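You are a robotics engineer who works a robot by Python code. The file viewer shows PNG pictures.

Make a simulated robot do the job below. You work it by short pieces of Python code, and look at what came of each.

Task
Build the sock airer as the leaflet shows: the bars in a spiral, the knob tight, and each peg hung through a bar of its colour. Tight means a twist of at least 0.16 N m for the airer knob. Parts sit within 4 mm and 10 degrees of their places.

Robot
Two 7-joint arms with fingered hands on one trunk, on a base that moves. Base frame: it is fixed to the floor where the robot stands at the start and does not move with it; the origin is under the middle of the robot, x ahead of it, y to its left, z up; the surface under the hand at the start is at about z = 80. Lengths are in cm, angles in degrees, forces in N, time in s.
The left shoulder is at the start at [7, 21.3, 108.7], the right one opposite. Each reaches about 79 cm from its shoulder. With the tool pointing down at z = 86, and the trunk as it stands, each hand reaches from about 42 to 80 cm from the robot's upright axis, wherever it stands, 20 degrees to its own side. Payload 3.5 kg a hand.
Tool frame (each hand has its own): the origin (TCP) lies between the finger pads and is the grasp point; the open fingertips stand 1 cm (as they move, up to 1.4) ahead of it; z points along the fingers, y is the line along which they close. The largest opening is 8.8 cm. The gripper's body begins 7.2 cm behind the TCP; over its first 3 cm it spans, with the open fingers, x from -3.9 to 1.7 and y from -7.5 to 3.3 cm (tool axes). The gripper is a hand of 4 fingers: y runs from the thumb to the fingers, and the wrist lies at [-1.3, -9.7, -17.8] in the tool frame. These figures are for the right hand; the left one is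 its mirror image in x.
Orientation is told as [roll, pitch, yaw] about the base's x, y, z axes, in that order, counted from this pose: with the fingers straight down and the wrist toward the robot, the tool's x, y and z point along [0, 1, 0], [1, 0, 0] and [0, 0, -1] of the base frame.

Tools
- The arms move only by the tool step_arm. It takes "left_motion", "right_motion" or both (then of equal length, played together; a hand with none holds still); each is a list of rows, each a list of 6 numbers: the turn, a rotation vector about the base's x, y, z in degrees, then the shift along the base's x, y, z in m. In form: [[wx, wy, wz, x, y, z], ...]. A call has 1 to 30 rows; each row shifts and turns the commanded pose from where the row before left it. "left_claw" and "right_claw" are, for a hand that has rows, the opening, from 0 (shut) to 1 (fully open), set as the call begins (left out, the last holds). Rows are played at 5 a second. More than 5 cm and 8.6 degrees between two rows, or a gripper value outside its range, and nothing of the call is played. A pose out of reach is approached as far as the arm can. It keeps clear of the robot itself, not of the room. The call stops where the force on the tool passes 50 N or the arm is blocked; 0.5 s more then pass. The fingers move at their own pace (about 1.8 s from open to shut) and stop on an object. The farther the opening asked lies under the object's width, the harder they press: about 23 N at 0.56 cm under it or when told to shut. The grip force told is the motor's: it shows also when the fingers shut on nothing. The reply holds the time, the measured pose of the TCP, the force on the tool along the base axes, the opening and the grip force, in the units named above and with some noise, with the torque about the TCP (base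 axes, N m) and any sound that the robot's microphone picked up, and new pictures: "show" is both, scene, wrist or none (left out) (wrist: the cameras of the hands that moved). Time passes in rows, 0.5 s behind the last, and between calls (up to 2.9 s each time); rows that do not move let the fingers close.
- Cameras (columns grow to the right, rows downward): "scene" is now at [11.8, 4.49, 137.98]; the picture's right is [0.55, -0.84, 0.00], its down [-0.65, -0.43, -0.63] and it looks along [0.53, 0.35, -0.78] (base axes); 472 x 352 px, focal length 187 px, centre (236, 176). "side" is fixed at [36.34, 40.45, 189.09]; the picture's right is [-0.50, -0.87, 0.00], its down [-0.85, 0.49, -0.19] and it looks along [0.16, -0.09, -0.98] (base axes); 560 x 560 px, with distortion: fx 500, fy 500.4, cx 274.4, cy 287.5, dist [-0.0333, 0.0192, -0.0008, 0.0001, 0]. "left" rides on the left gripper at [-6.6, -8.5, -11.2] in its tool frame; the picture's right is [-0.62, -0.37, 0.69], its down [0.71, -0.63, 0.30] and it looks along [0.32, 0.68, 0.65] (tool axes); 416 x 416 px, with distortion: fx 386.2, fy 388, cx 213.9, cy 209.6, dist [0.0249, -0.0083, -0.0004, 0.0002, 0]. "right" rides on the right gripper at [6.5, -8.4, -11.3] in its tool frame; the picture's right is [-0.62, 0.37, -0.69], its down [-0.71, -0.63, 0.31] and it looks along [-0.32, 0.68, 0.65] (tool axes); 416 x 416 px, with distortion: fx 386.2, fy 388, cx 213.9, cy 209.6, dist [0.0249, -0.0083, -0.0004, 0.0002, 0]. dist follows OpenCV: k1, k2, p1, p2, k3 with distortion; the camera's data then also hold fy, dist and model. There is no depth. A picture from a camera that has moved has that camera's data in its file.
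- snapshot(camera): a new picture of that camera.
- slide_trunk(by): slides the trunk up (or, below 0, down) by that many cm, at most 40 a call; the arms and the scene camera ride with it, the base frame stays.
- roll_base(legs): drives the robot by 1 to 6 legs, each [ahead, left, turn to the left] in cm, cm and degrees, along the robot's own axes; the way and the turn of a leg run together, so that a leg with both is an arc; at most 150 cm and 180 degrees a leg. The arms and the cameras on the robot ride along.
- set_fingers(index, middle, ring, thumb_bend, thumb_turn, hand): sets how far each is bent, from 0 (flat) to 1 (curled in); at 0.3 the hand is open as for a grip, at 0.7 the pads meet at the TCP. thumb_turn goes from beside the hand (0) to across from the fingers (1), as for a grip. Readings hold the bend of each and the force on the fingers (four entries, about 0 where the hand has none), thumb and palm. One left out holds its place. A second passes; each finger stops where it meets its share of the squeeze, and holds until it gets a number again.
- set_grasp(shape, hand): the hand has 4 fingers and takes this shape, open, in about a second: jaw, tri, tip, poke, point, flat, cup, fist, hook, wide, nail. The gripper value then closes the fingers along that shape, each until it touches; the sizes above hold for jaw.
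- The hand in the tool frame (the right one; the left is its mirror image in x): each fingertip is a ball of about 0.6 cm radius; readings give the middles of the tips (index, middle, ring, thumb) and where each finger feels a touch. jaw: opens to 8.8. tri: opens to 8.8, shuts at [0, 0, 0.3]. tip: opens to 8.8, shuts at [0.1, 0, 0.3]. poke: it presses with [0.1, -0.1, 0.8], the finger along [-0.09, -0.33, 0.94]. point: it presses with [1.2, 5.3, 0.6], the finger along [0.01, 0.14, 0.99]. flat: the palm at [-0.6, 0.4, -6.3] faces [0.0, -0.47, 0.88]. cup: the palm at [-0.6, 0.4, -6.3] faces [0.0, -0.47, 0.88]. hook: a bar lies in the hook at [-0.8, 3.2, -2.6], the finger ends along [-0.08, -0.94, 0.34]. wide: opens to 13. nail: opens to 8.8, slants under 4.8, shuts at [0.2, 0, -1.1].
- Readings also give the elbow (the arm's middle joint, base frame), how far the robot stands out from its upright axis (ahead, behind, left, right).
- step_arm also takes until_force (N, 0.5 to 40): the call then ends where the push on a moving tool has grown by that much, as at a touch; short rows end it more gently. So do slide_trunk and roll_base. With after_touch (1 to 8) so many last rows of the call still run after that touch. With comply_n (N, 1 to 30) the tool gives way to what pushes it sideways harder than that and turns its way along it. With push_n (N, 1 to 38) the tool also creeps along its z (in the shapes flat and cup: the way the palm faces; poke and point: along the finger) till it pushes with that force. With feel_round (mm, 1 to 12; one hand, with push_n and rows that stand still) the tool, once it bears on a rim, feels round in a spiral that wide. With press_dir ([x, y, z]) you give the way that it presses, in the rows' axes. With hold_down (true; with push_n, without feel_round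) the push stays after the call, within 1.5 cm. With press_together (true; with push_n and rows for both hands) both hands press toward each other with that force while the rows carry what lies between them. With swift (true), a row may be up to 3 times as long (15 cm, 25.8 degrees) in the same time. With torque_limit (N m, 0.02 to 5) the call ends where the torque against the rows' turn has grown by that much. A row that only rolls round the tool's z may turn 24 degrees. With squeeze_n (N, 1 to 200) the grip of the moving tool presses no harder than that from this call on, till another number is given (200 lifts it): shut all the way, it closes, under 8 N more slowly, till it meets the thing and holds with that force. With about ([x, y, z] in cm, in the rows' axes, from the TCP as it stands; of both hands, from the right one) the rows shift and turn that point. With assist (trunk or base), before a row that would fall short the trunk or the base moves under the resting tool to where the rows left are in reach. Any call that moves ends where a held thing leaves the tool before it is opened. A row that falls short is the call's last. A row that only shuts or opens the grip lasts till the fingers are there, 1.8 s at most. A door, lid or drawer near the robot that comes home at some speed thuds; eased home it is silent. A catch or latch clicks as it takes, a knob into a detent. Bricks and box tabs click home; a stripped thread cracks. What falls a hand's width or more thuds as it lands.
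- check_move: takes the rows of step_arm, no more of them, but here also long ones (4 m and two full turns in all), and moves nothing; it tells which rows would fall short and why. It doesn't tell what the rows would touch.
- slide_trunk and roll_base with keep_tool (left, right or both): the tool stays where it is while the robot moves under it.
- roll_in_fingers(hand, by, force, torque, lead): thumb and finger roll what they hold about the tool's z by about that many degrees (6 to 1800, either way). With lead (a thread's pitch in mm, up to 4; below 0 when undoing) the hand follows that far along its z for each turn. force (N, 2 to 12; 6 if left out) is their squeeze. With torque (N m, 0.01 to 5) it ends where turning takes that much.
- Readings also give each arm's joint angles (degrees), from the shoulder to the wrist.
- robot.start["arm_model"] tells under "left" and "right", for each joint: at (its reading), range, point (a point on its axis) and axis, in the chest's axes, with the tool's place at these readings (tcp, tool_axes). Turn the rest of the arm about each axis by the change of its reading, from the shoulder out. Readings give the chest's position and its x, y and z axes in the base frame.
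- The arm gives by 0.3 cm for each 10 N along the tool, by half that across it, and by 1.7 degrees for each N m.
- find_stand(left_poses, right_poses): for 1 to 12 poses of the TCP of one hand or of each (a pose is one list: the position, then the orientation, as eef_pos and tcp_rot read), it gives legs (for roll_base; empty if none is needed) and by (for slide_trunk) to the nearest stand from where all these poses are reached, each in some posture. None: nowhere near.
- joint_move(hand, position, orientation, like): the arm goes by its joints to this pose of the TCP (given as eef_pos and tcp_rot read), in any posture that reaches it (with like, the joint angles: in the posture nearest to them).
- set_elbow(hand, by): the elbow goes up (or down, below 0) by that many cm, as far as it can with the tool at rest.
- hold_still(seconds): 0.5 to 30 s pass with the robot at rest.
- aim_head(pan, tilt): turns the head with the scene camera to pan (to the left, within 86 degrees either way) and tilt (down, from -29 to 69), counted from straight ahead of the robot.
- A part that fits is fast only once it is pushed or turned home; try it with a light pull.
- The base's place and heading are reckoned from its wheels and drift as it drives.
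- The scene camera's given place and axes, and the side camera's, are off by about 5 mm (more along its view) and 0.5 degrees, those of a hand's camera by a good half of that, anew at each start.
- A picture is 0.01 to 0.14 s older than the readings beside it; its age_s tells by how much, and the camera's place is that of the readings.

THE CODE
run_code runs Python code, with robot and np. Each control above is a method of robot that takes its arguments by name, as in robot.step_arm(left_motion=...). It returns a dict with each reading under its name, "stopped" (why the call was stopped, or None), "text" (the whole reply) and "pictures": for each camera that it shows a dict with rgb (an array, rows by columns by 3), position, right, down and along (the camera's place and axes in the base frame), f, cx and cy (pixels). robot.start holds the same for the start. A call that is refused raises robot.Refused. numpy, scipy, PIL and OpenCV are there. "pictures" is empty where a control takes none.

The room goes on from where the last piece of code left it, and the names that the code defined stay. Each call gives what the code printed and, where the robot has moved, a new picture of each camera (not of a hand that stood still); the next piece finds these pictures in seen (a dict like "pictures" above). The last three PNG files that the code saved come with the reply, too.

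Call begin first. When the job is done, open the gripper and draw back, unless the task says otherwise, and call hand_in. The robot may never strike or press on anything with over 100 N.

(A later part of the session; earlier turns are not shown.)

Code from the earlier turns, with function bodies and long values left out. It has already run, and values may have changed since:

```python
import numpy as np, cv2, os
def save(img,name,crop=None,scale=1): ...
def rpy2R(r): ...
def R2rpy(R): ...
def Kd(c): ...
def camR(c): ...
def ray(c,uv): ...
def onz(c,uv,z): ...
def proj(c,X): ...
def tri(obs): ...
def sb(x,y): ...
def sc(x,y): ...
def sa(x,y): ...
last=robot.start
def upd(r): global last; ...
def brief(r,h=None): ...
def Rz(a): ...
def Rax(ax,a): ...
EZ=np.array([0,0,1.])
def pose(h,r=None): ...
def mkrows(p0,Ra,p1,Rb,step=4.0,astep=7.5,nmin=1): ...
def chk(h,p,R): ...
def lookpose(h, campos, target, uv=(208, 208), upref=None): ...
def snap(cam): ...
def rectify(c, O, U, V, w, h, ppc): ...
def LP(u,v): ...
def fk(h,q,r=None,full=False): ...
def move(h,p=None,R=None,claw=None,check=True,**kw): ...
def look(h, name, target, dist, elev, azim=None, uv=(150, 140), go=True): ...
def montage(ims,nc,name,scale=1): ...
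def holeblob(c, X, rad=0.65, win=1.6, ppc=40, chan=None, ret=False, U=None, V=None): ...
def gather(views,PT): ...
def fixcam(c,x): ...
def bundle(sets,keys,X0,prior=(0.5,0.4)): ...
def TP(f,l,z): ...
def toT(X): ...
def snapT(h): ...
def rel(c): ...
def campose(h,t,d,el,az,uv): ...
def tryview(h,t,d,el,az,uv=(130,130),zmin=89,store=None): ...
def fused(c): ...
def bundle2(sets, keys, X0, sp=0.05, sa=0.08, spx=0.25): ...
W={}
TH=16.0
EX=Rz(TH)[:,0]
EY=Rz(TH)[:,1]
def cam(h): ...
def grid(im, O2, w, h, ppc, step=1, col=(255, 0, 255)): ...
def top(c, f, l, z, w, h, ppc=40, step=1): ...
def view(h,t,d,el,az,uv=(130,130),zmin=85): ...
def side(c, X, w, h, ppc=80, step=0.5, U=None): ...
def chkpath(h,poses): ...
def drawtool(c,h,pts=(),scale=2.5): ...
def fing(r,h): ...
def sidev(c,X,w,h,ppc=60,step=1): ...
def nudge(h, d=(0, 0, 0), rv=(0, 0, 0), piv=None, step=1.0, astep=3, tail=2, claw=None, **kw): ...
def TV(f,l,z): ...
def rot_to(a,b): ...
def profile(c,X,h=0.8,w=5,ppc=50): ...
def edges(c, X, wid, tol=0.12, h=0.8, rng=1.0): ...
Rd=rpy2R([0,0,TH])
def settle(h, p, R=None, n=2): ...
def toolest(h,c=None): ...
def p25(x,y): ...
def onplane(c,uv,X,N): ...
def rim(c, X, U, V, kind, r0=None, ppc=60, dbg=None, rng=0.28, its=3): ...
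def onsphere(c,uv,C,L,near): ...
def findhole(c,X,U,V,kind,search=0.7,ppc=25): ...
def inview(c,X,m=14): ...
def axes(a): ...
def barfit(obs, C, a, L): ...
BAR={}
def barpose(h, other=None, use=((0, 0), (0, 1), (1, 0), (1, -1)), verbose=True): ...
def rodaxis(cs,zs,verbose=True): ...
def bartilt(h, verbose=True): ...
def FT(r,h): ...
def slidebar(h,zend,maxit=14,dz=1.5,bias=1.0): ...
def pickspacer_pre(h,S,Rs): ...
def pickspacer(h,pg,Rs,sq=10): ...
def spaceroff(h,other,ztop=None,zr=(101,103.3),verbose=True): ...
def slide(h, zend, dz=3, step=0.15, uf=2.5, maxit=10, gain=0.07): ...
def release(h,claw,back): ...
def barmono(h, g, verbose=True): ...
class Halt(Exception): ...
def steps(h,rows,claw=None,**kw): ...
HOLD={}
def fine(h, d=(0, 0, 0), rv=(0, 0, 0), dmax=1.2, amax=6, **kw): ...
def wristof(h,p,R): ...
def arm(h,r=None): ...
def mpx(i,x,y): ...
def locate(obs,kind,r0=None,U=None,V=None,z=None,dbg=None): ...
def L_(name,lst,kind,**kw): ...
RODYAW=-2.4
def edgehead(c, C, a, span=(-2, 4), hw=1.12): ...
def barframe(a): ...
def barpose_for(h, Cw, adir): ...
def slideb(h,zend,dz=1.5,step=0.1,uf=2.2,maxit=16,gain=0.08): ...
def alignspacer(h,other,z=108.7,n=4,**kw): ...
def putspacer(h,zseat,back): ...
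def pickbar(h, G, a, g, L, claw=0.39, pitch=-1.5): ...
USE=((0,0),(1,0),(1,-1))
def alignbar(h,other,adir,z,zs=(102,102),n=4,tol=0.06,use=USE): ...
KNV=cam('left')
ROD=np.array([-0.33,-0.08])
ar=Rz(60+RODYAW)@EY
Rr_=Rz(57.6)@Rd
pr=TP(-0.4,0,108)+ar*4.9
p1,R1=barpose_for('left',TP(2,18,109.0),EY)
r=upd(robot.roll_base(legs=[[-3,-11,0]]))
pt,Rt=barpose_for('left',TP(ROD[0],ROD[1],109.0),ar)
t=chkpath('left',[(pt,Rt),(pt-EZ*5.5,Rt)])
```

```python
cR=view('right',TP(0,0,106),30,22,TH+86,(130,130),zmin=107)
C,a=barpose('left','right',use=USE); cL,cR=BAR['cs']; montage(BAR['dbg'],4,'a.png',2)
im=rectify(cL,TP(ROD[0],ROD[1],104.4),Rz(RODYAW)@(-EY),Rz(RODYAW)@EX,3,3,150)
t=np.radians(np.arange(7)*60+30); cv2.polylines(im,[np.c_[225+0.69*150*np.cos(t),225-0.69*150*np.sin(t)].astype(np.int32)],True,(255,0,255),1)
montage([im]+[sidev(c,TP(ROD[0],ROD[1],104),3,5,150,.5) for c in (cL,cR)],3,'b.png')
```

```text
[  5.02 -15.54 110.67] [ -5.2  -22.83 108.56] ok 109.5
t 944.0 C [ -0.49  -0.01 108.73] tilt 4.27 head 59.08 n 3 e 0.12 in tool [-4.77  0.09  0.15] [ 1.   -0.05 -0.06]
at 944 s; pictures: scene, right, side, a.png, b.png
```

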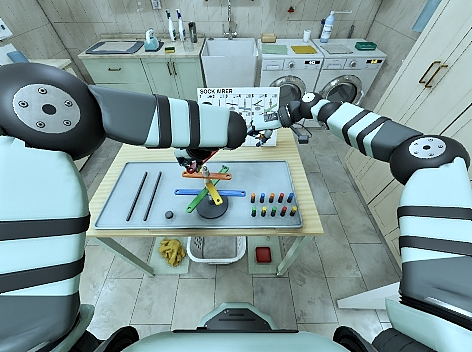

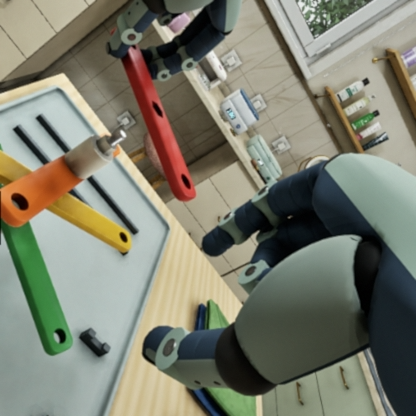

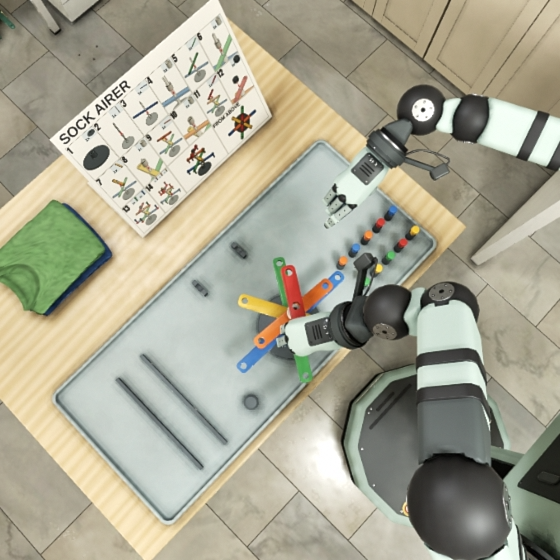

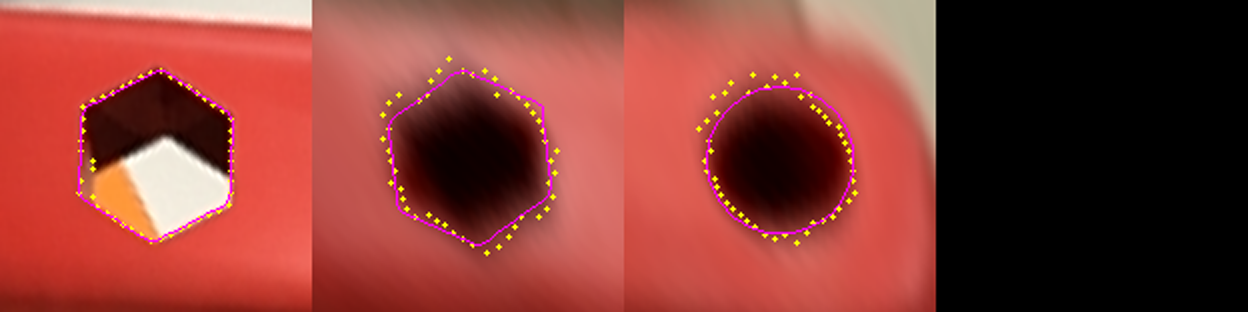

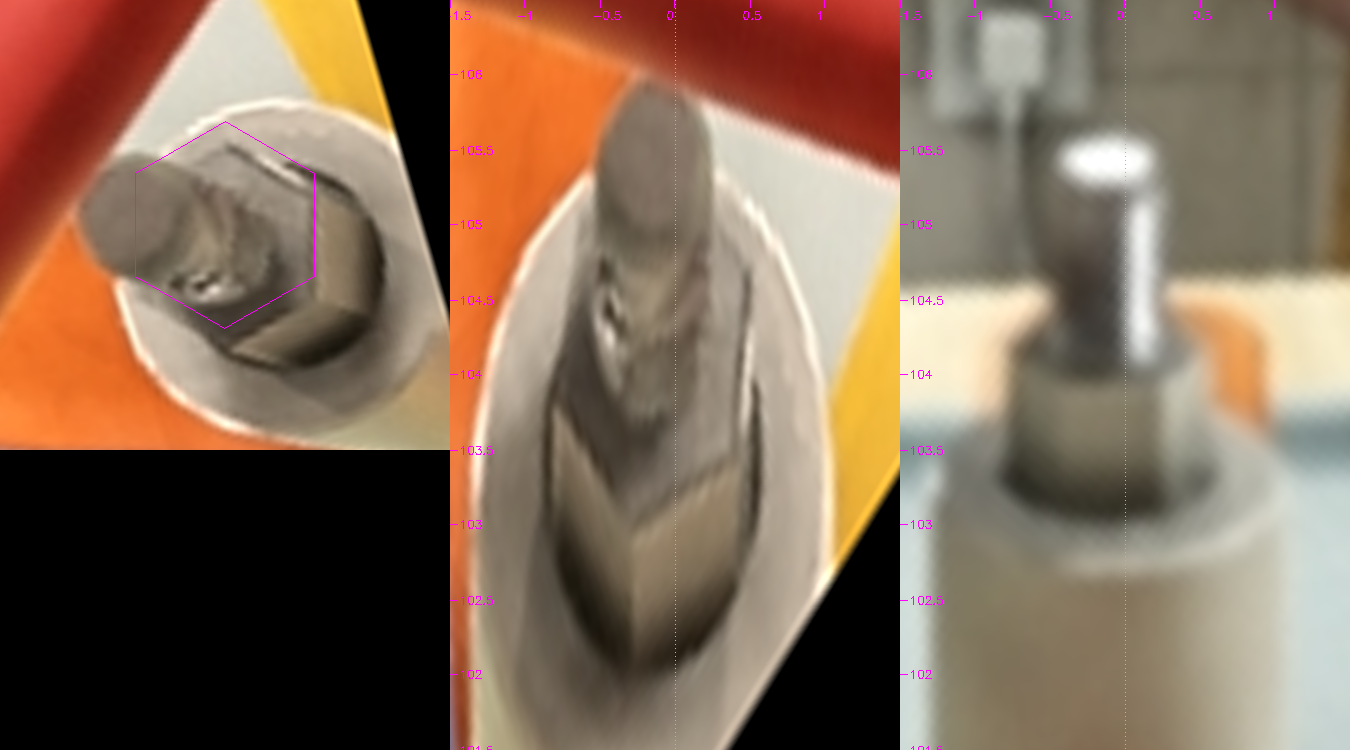

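```python
ROD=np.array([-0.46,-0.07]); _rodaxis=rodaxis
def rodaxis(cs,zs,verbose=True):
    A=[];b=[]
    for c,z in zip(cs,zs):
        X=TP(ROD[0],ROD[1],z); x,im,U=profile(c,X); m,ww,s=edges(c,X,2.38,0.07,0.8,0.3)
        if verbose: print('  spacer',round(m,3),round(ww,2),round(s,1))
        A.append([U@EX,U@EY]); b.append(m)
    return ROD+np.linalg.lstsq(np.array(A+[[.4,0],[0,.4]]),np.r_[b,0,0],rcond=None)[0]
ok=alignbar('left','right',ar+EZ*0.005,106.8,zs=(102.6,102.2),n=5); print(ok)
cs=(cam('left'),cam('right'))
if ok:
    r=nudge('left',-EZ*2.7,step=0.09,until_force=1.8,tail=0); brief(r,'left'); p,R=toolest('left'); print(toT(p+R@BAR['C']))
montage([sidev(c,TP(ROD[0],ROD[1],104.5),4,7,90,.5) for c in cs+(cam('left'),cam('right'))],4,'b.png')
```

```text
t 944.0 C [ -0.49  -0.02 108.75] tilt 4.07 head 58.23 n 3 e 0.09 in tool [-4.78  0.08  0.14] [ 1.   -0.04 -0.06]
  axis [-0.46 -0.07] d [ 0.03 -0.05 -1.95] rv [-1.07 -3.63 -0.63]
t 945.5 C [ -0.46  -0.03 106.76] tilt -0.04 head 56.28 n 3 e 0.24 in tool [-4.77  0.09  0.16] [ 1.   -0.01 -0.06]
  spacer -0.04 2.34 20.7
  spacer 0.01 2.32 11.9
  axis [-0.46 -0.03] d [-0.    0.01  0.04] rv [0.1  0.32 1.32]
t 946.4 C [ -0.4    0.07 106.81] tilt 0.57 head 58.55 n 3 e 0.29 in tool [-4.75  0.17  0.29] [ 1.   -0.03 -0.06]
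  spacer -0.03 2.32 23.6
  spacer 0.02 2.34 11.7
  axis [-0.45 -0.03] d [-0.05 -0.1  -0.01] rv [-0.08 -0.27 -0.95]
t 947.2 C [ -0.44   0.01 106.79] tilt 0.13 head 55.97 n 3 e 0.51 in tool [-4.75  0.15  0.26] [ 1.    0.   -0.05]
  spacer 0.02 2.42 22.4
  spacer 0.0 2.34 11.9
  axis [-0.46 -0.09] d [-0.01 -0.1   0.01] rv [0.05 0.15 1.63]
t 948.1 C [ -0.32  -0.09 106.85] tilt 0.35 head 59.80 n 3 e 0.07 in tool [-4.82  0.19  0.17] [ 1.   -0.04 -0.06]
  spacer -0.09 2.32 20.6
  spacer 0.0 2.34 11.4
  axis [-0.48  0.01] d [-0.16  0.1  -0.05] rv [-0.03 -0.06 -2.2 ]
t 949.2 C [ -0.5   -0.12 106.77] tilt 0.05 head 57.87 n 3 e 0.03 in tool [-4.82  0.19  0.17] [ 1.   -0.04 -0.06]
  spacer -0.03 2.36 19.7
  spacer 0.01 2.36 11.0
  axis [-0.46 -0.04] d [0.04 0.09 0.03] rv [ 0.06  0.22 -0.27]
True
left pos [40.94, 32.49, 103.92] rot [-3.1, -1.8, 71.6] F [1.1, 0.4, 0.4] T [0.0, -0.06, -0.03] gap 1.59 gf 22.2 q [134.3, -4.0, 42.1, 101.8, 69.0, -13.3, 56.3]
[ -0.47   0.08 104.05]
at 956 s; pictures: scene, left, side, b.png
```

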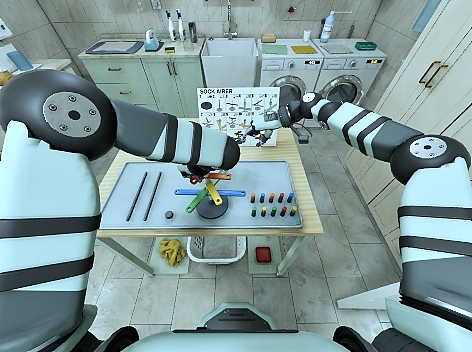

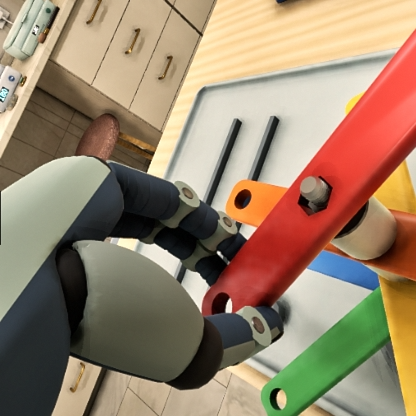

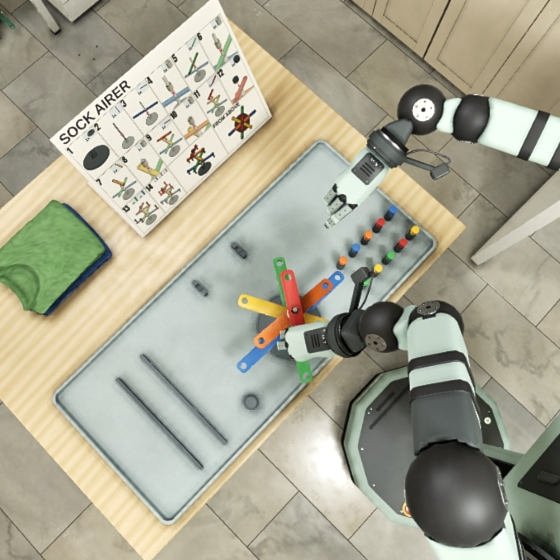

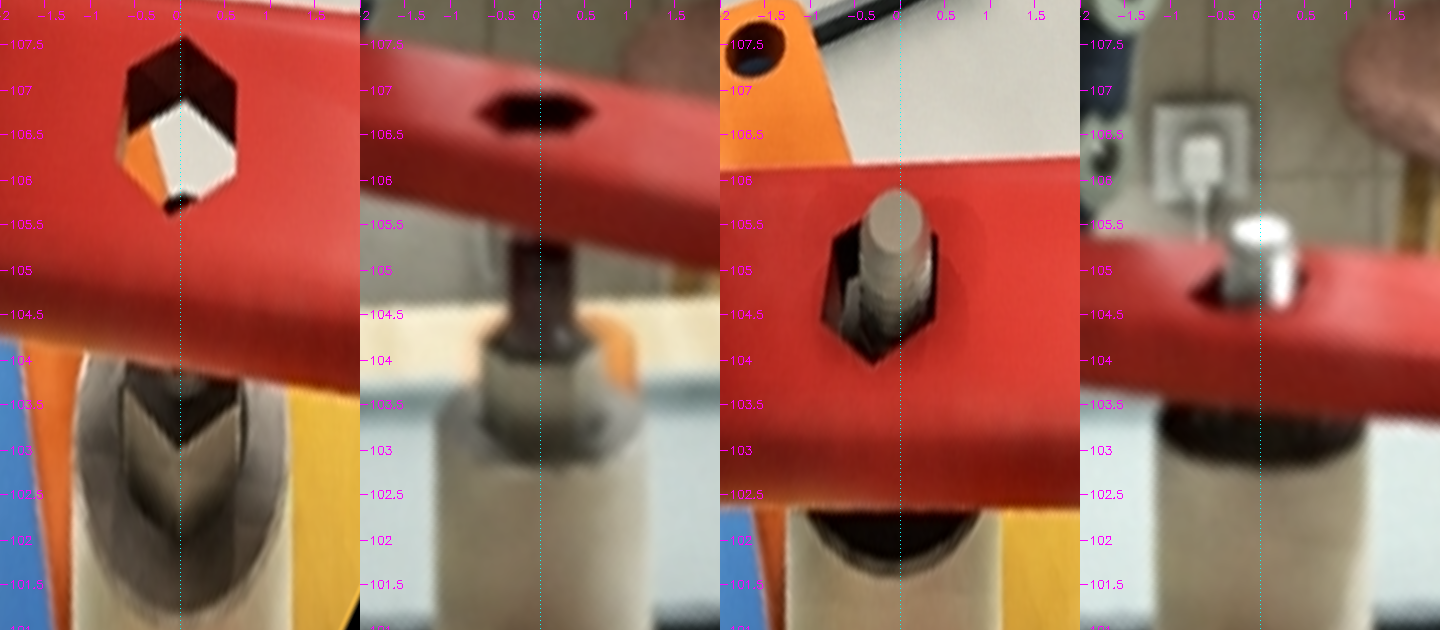

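```python
r=upd(robot.hold_still(seconds=0.6)); print(FT(r,'left'),r['left_ft_torque']); fing(r,'left')
cL,cR=cam('left'),cam('right'); p,R=toolest('left')
save(grid(rectify(cR,TP(ROD[0],ROD[1],104.5),-ar,EZ,16,6,80),(0,104.5),16,6,80,.5),'a.png')
save(cL['rgb'],'b.png',(250,130,416,296),5)
```

```text
[ 0.05 -0.54  0.17] [0.01, 0.02, 0.02]
tips [[-0.62, 1.57, 0.3], [0.67, 1.4, 0.24], [2.21, -0.35, -5.52], [-0.16, -1.57, 0.24]] ff [12.9, 8.4, 0.1, 0.1, 20.8, 0.0] gap 1.59 gf 22.6 {'left_touch': [[-0.66, 1.26, 0.32], [0.78, 1.05, 0.26], None, [-0.11, -1.21, 0.29]]}
at 956 s; pictures: scene, side, a.png, b.png
```

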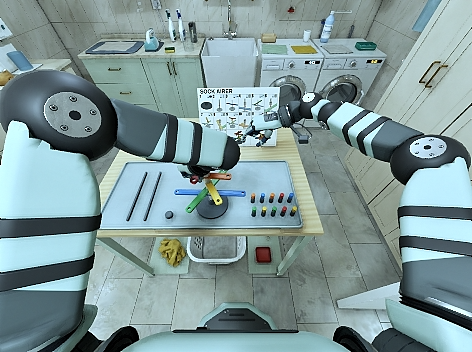

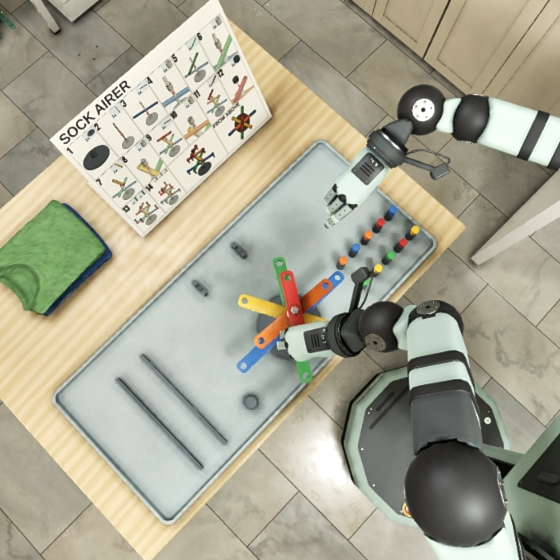

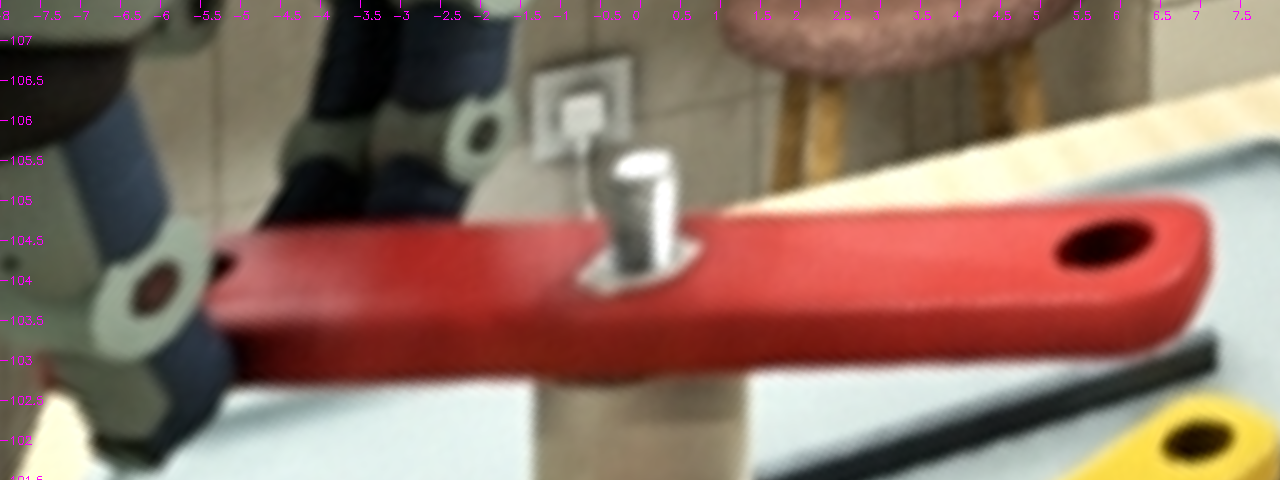

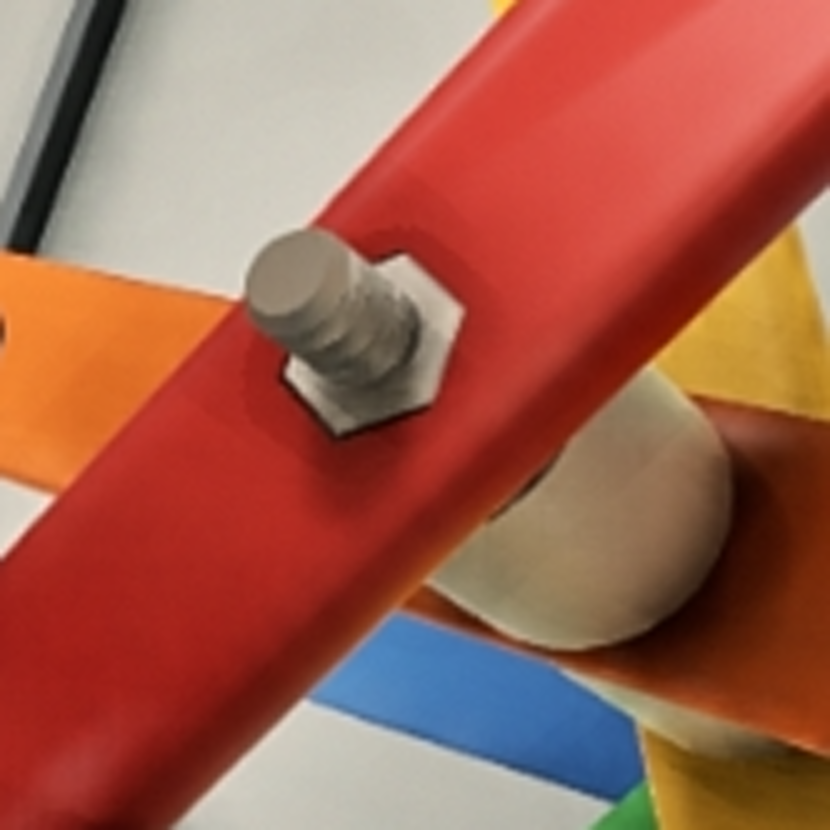

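```python
nudge('left',EZ*0.15); HOLD['left']=None
r=steps('left',[[0]*6]*4,claw=0.42); r=nudge('left',ar*1.0+EZ*5,step=1)
move('left',TP(-4,18,110),Rd,step=2.5,astep=5); arm('left')
cR=view('right',TP(ROD[0],ROD[1],104.5),21,3,TH+75,(120,130),zmin=100.5)
save(sidev(cR,TP(ROD[0],ROD[1],104.3),4,4,220,.25),'a.png')
cR2=view('right',TP(ROD[0],ROD[1],95),36,8,TH+60,(120,130),zmin=92)
save(sidev(cR2,TP(ROD[0],ROD[1],94),26,26,40,1),'b.png')
montage([top(KNV,-5.7,17.4,82.3,5,5,110,0.5),sidev(KNV,TP(-5.7,17.4,81.5),5,5,110,.5),sidev(cR2,TP(-5.7,17.4,81.5),5,5,110,.5)],3,'c.png')
```

```text
left elbow [-36.59  29.47 141.07] j5 [-18.42  18.89 133.49] wrist [-13.81  19.04 127.92] q [156.3, 41.1, 22.4, 114.4, 39.1, -2.4, -28.4]
[  3.8   -8.37 103.68] [ -6.84 -42.95  97.45] ok 101.8
[ -5.94 -22.09  96.9 ] [ -6.46 -37.95  82.23] ok 95.1
at 968 s; pictures: scene, right, left, side, a.png, b.png, c.png
```

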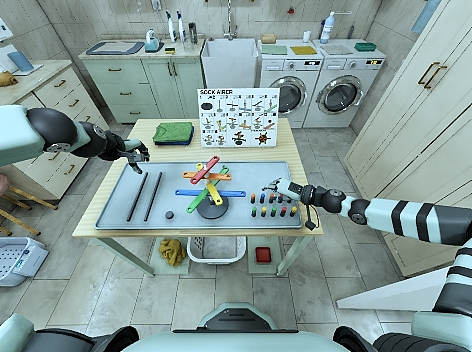

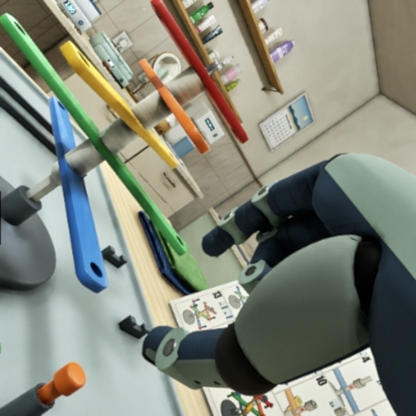

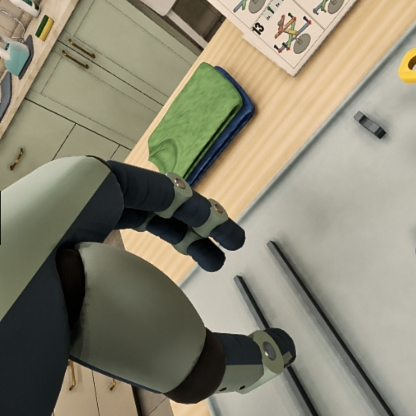

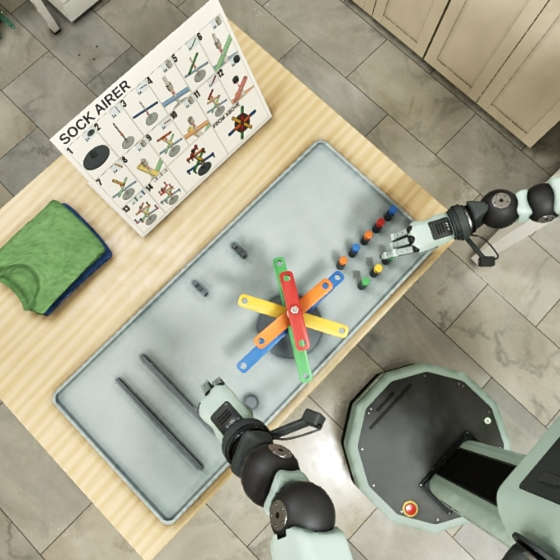

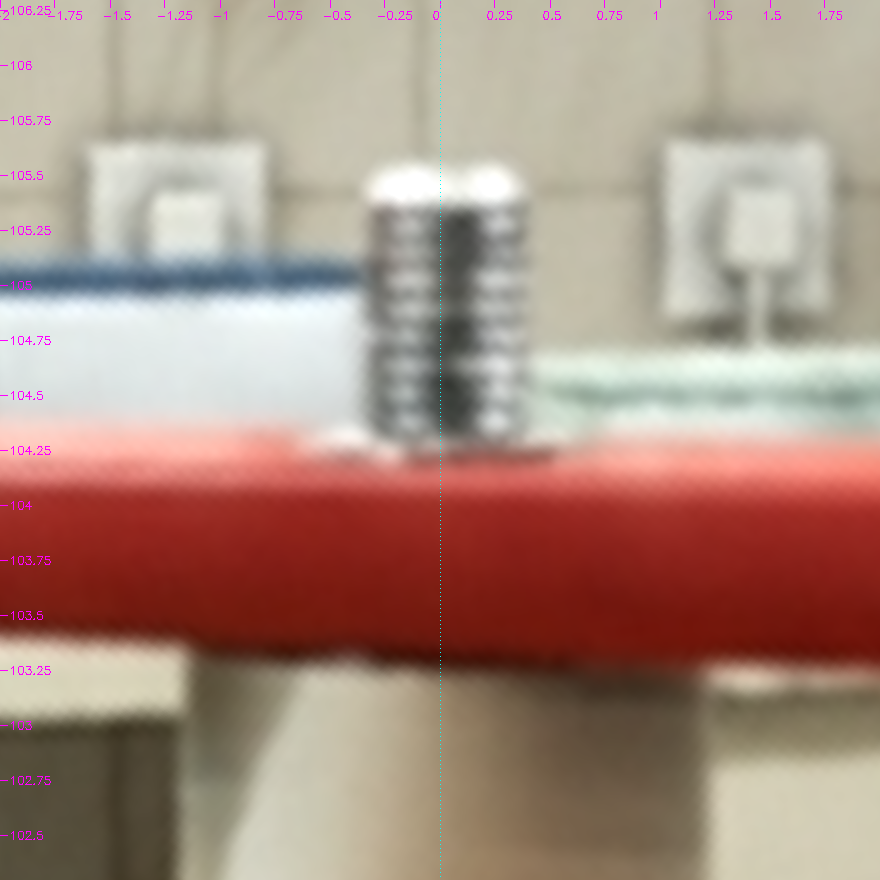

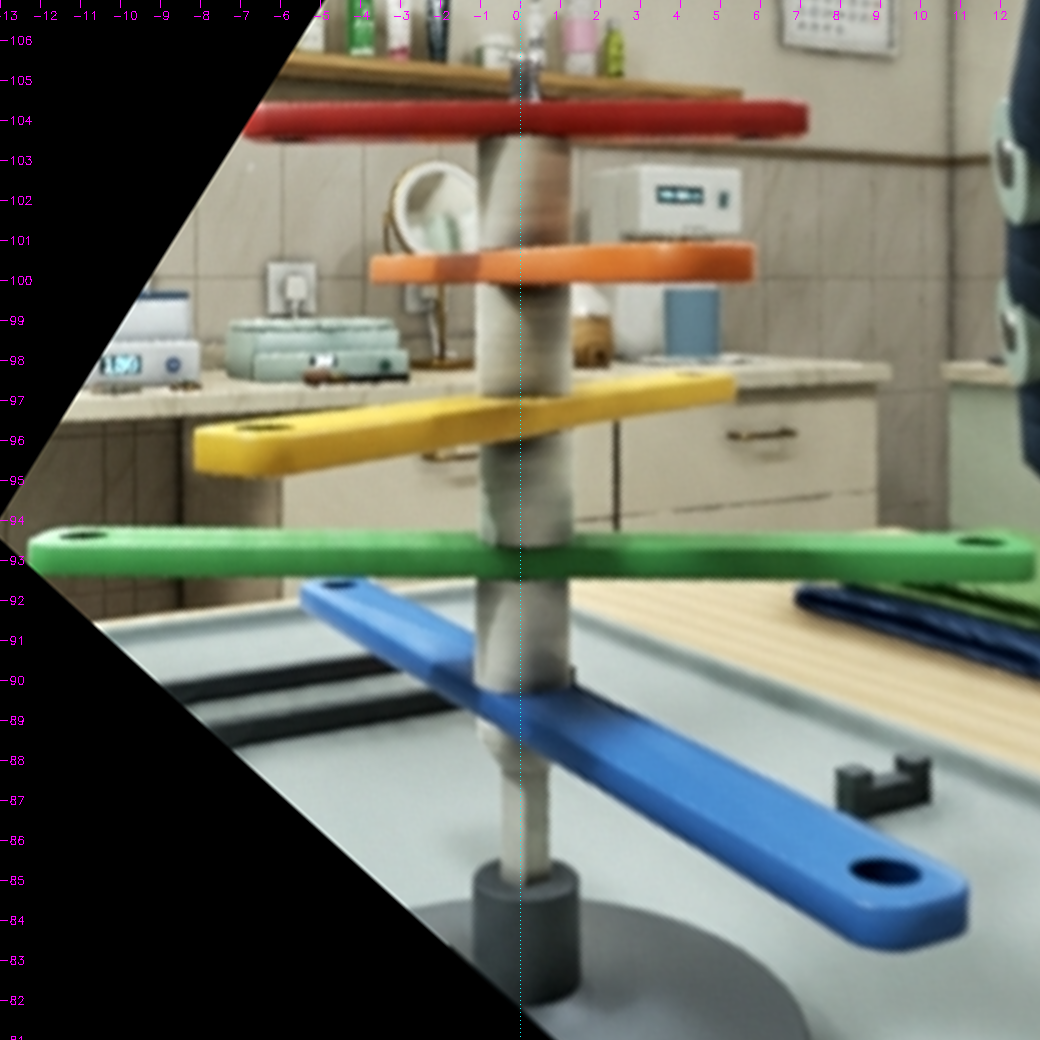

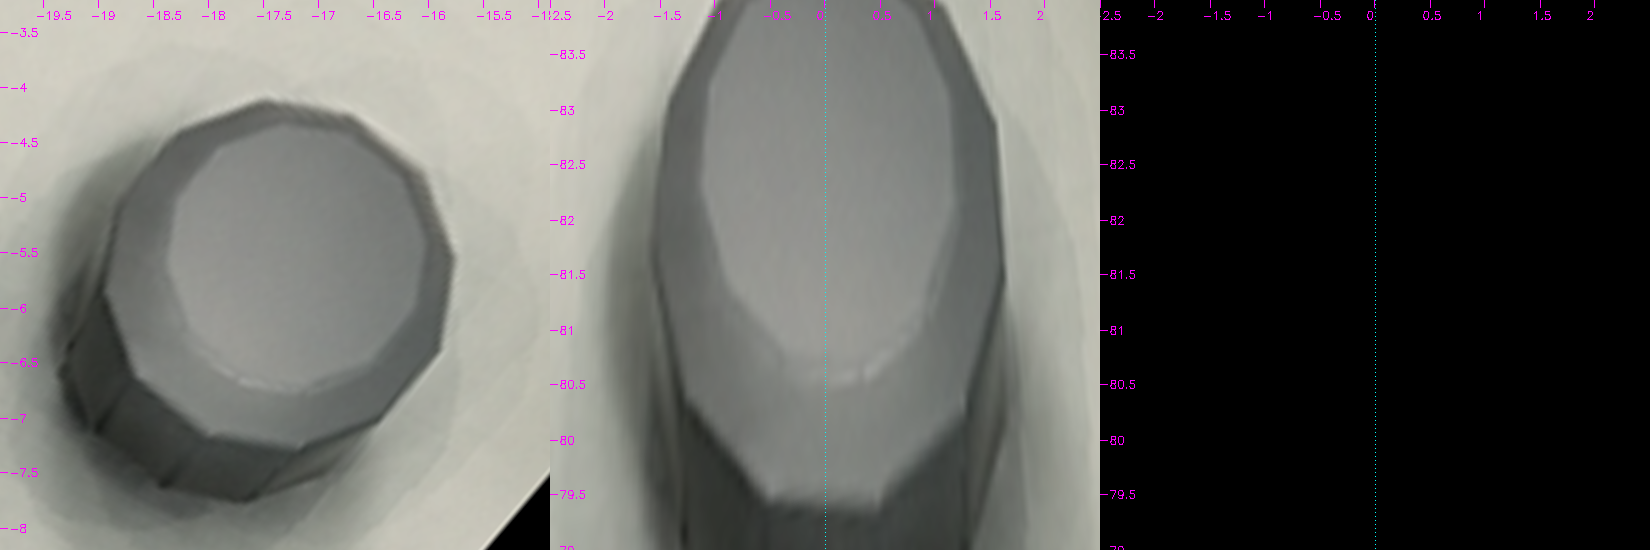

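```python
move('right',TP(-3,-24,104),Rz(60)@Rd)
upd(robot.set_grasp(shape='tip',hand='left'))
Rk=Rz(-10)@Rd; K=TP(-5.7,17.35,80.6)
move('left',TP(-6,21,100),Rk,claw=0.52); move('left',TP(-6.2,20.5,85.5),Rk,step=1.5,until_force=3); r=move('left',TP(-5.7,17.4,84.2),Rk,step=0.8,until_force=3,tail=2); arm('left')
c=cam('left'); montage([top(c,-5.7,17.35,82.0,5,5,110,0.5),top(KNV,-5.7,17.35,82.0,5,5,110,0.5)],2,'a.png')
```

```text
left elbow [-27.56  31.19 126.4 ] j5 [-17.41  22.92 108.28] wrist [-15.26  20.23 101.92] q [111.5, 45.4, 20.8, 107.2, 6.5, 23.8, -52.5]
at 981 s; pictures: scene, right, left, side, a.png
```

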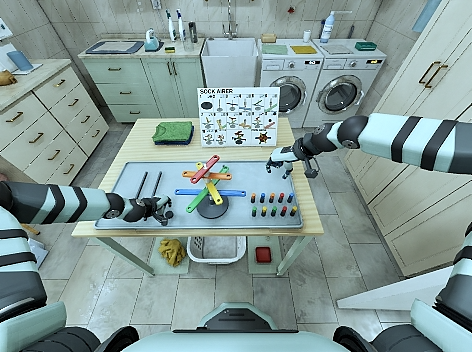

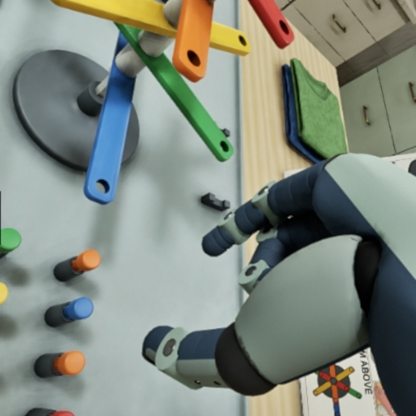

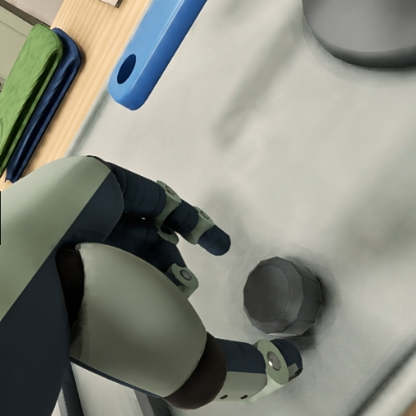

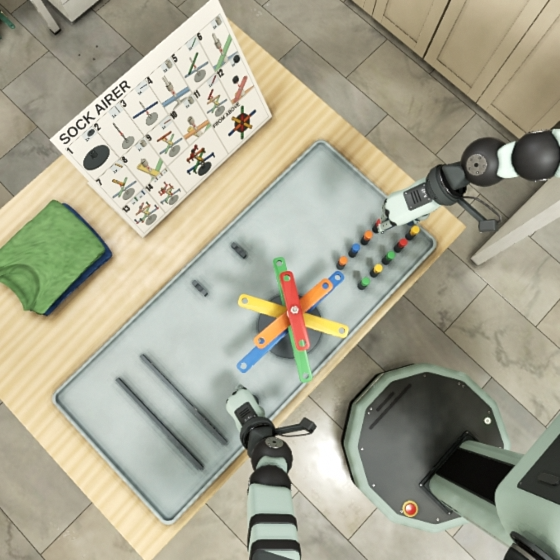

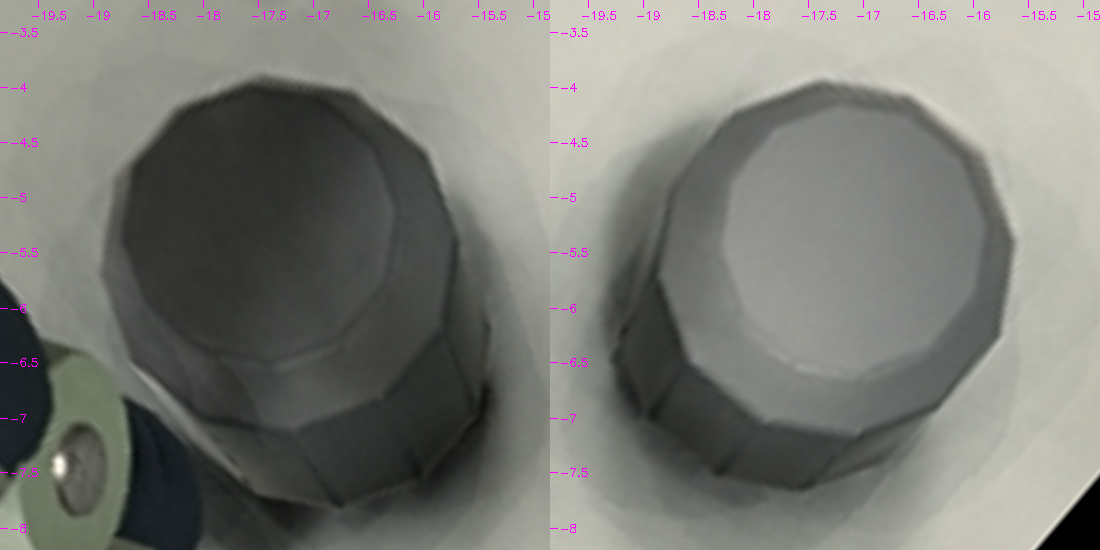

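```python
import inspect
r=robot.hold_still(seconds=0.5); upd(r)
print(r['text'])
for n in ('scene','side','left'):
    c=snap(n); save(c['rgb'],'/tmp/%s.png'%n,None,2 if n!='side' else 1.5)
```

```text
clock: 981.2
left_eef_pos: [35.74, 46.48, 84.1]
left_tcp_rot: [0.0, 0.0, 6.3]
left_force: [0.0, -0.3, -0.5]
left_mean force: [0.26, 0.0, 0.25]
left_ft_torque: [0.01, 0.03, 0.0]
left_finger_gap: 4.52
left_gripper_force: 0.1
left_shape: tip
left_bend: [0.49, 0.93, 0.95, 0.49, 1.0]
left_finger forces: [0.0, 0.0, 0.0, 0.0, 0.1, 0.0]
left_fingertips: [[-0.03, 2.83, 0.24], [0.74, -0.3, -3.81], [2.08, -0.54, -4.66], [-0.03, -2.94, 0.27]]
left_joint angles: [111.6, 45.5, 20.8, 107.2, 6.5, 23.7, -52.5]
left_elbow: [10.9, 53.76, 126.43]
right_eef_pos: [49.89, 7.34, 103.96]
right_tcp_rot: [0.0, 0.1, 76.1]
right_force: [-0.7, 0.2, -0.8]
right_mean force: [0.23, -0.08, -0.34]
right_ft_torque: [-0.03, -0.02, 0.03]
right_finger_gap: 3.97
right_gripper_force: 0.1
right_shape: tip
right_bend: [0.52, 0.93, 0.95, 0.52, 1.0]
right_finger forces: [0.0, 0.0, 0.0, 0.1, 0.0, 0.1]
right_fingertips: [[0.08, 2.67, 0.26], [-0.75, -0.35, -4.05], [-2.14, -0.62, -4.6], [0.05, -2.7, 0.21]]
right_joint angles: [127.7, 37.5, 43.3, 99.6, 23.6, -22.6, -77.9]
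right_elbow: [31.67, -22.8, 134.32]
trunk travel left (down, up): [-77.5, 6.5]
robot x, y, heading: [-4.98, 5.87, 15.3]
stands out: [57.8, 26.5, 49.4, 45.5]
chest position: [-4.73, 6.31, 121.04]
chest axes: [[0.9637, 0.2671, -0.0034], [-0.2671, 0.9637, -0.0003], [0.0032, 0.0012, 1.0]]
head pan, tilt: [0.0, 49.9]
at 981 s; pictures: scene, side, scene.png, side.png, left.png
```

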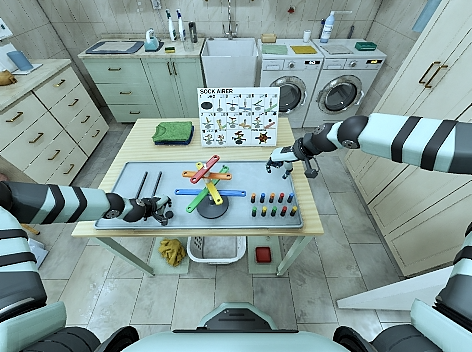

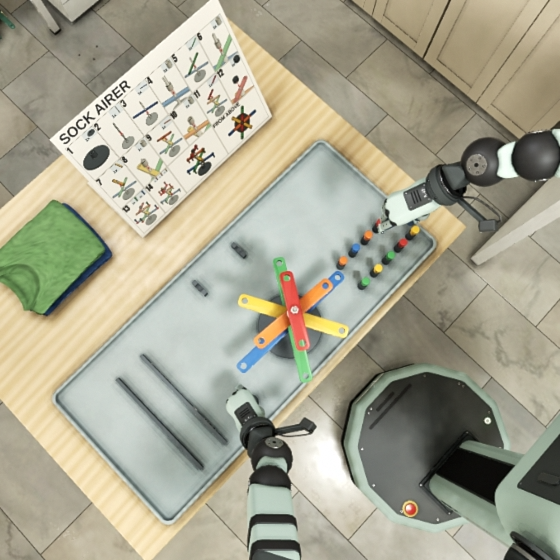

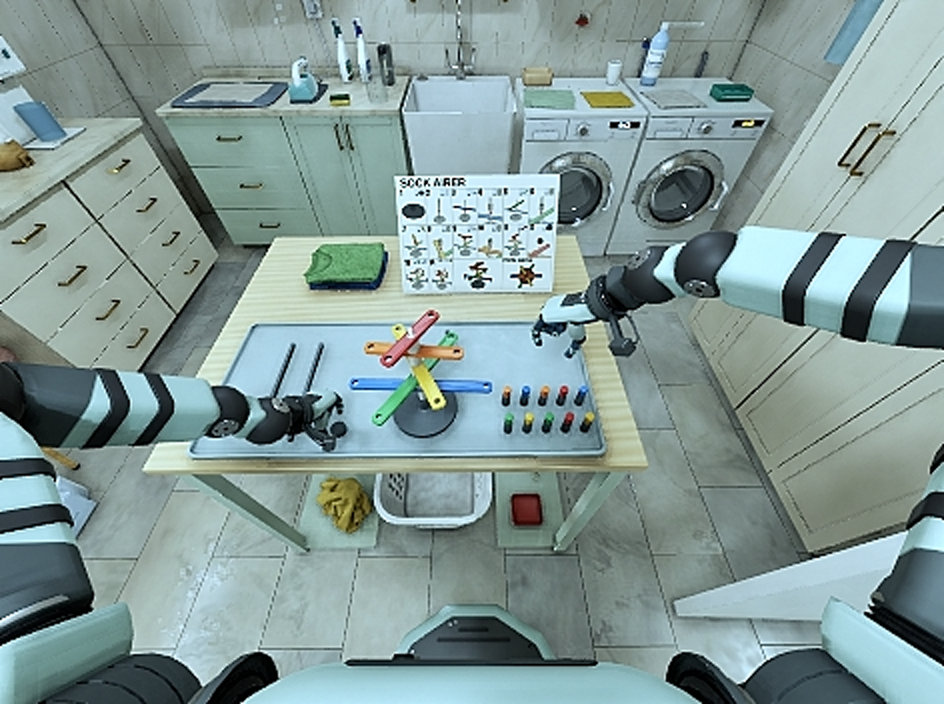

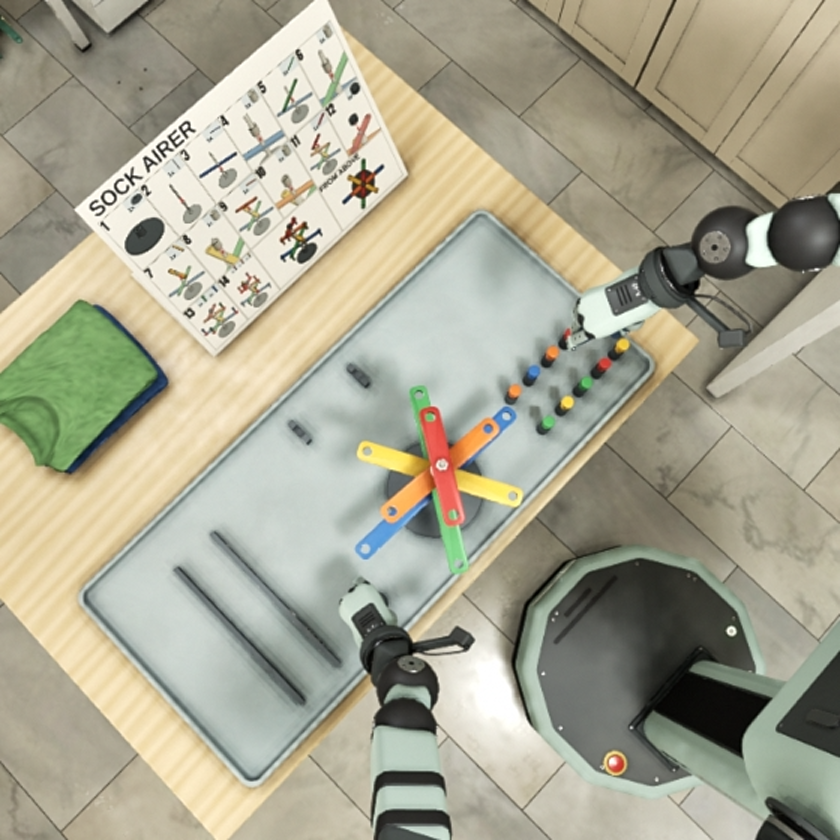

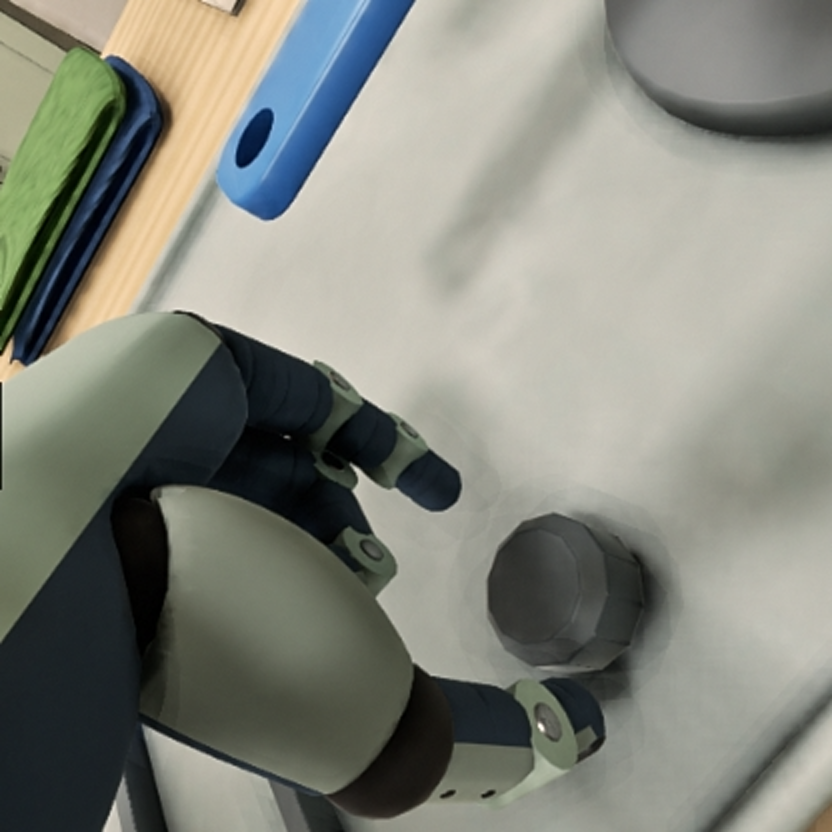

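```python
import cv2
c=cam('left')
def knob_overlay(c,cen,Rm,sc=5,half=70,name='/tmp/k.png',axis=None):
    # cen: bottom centre, Rm columns: u,v,axis up
    p0=proj(c,cen+Rm[:,2]*1.0); p0=np.array(p0).ravel()
    x0,y0=int(p0[0]-half),int(p0[1]-half)
    pad=cv2.copyMakeBorder(c['rgb'],200,200,200,200,cv2.BORDER_CONSTANT)
    im=cv2.resize(pad[y0+200:y0+200+2*half,x0+200:x0+200+2*half],None,fx=sc,fy=sc,interpolation=cv2.INTER_CUBIC)
    im=(255*(im/255.)**0.6).astype(np.uint8)
    for z,rr,col in ((0,1.6,(255,0,0)),(1.5,1.6,(0,255,0)),(1.95,1.2,(255,255,0))):
        for k in range(12):
            a=np.radians(15+30*k)
            q=np.array(proj(c,cen+Rm@np.array([rr*np.cos(a),rr*np.sin(a),z]))).ravel()
            cv2.circle(im,(int((q[0]-x0+0.5)*sc),int((q[1]-y0+0.5)*sc)),3,col,-1)
    return im
Rm=Rz(TH-10)
im=knob_overlay(c,TP(-5.6,17.3,80.6),Rm,sc=6)
save(im,'/tmp/k.png')
print(toT(pose('left')[0]), toT(toolest('left')[0]))
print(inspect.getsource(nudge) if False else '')
```

```text
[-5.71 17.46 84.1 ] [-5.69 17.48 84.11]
at 981 s; pictures: k.png
```

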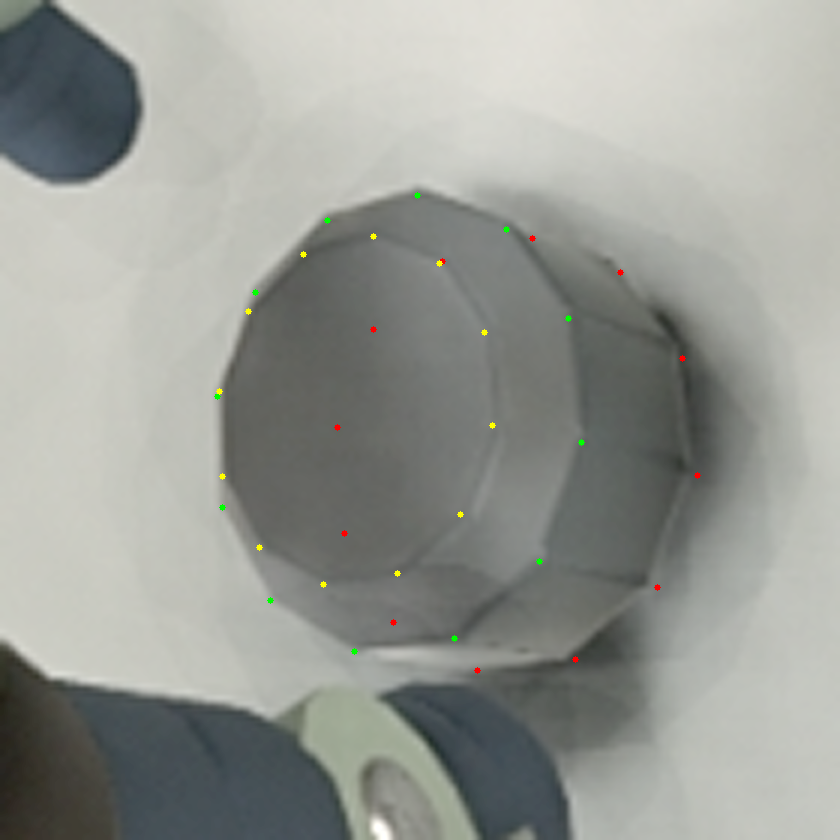

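```python
Rk=Rz(-10)@Rd
r=move('left',TP(-5.6,17.32,81.95),Rk,step=0.5,until_force=4)
brief(r,'left')
r=steps('left',[[0]*6]*3,claw=0.0,squeeze_n=10)
r=robot.hold_still(seconds=1.0); upd(r)
brief(r,'left'); fing(r,'left'); print(FT(r,'left'))
c=cam('left')
save(knob_overlay(c,TP(-5.6,17.3,80.6),Rm,sc=5,half=85),'/tmp/k.png')
```

```text
left pos [35.92, 46.4, 81.91] rot [0.0, 0.1, 5.7] F [0.1, -0.1, 0.4] T [-0.01, -0.02, -0.01] gap 4.52 gf 0.1 q [107.1, 43.9, 21.2, 104.2, 3.4, 24.0, -53.4]
left pos [35.91, 46.41, 81.92] rot [0.0, 0.1, 5.7] F [-0.1, -0.5, 0.1] T [-0.01, -0.01, -0.02] gap 2.48 gf 10.0 q [107.1, 43.9, 21.2, 104.2, 3.4, 24.0, -53.4]
tips [[0.0, 1.66, 0.31], [0.74, -0.15, -4.9], [2.15, -0.42, -5.56], [0.09, -1.94, 0.18]] ff [9.1, 0.0, 0.0, 0.1, 9.1, 0.1] gap 2.48 gf 10.0 {'left_touch': [[0.05, 1.35, 0.27], None, None, [0.02, -1.66, 0.28]]}
[-0.14 -0.23  0.01]
at 986 s; pictures: scene, left, side, k.png
```

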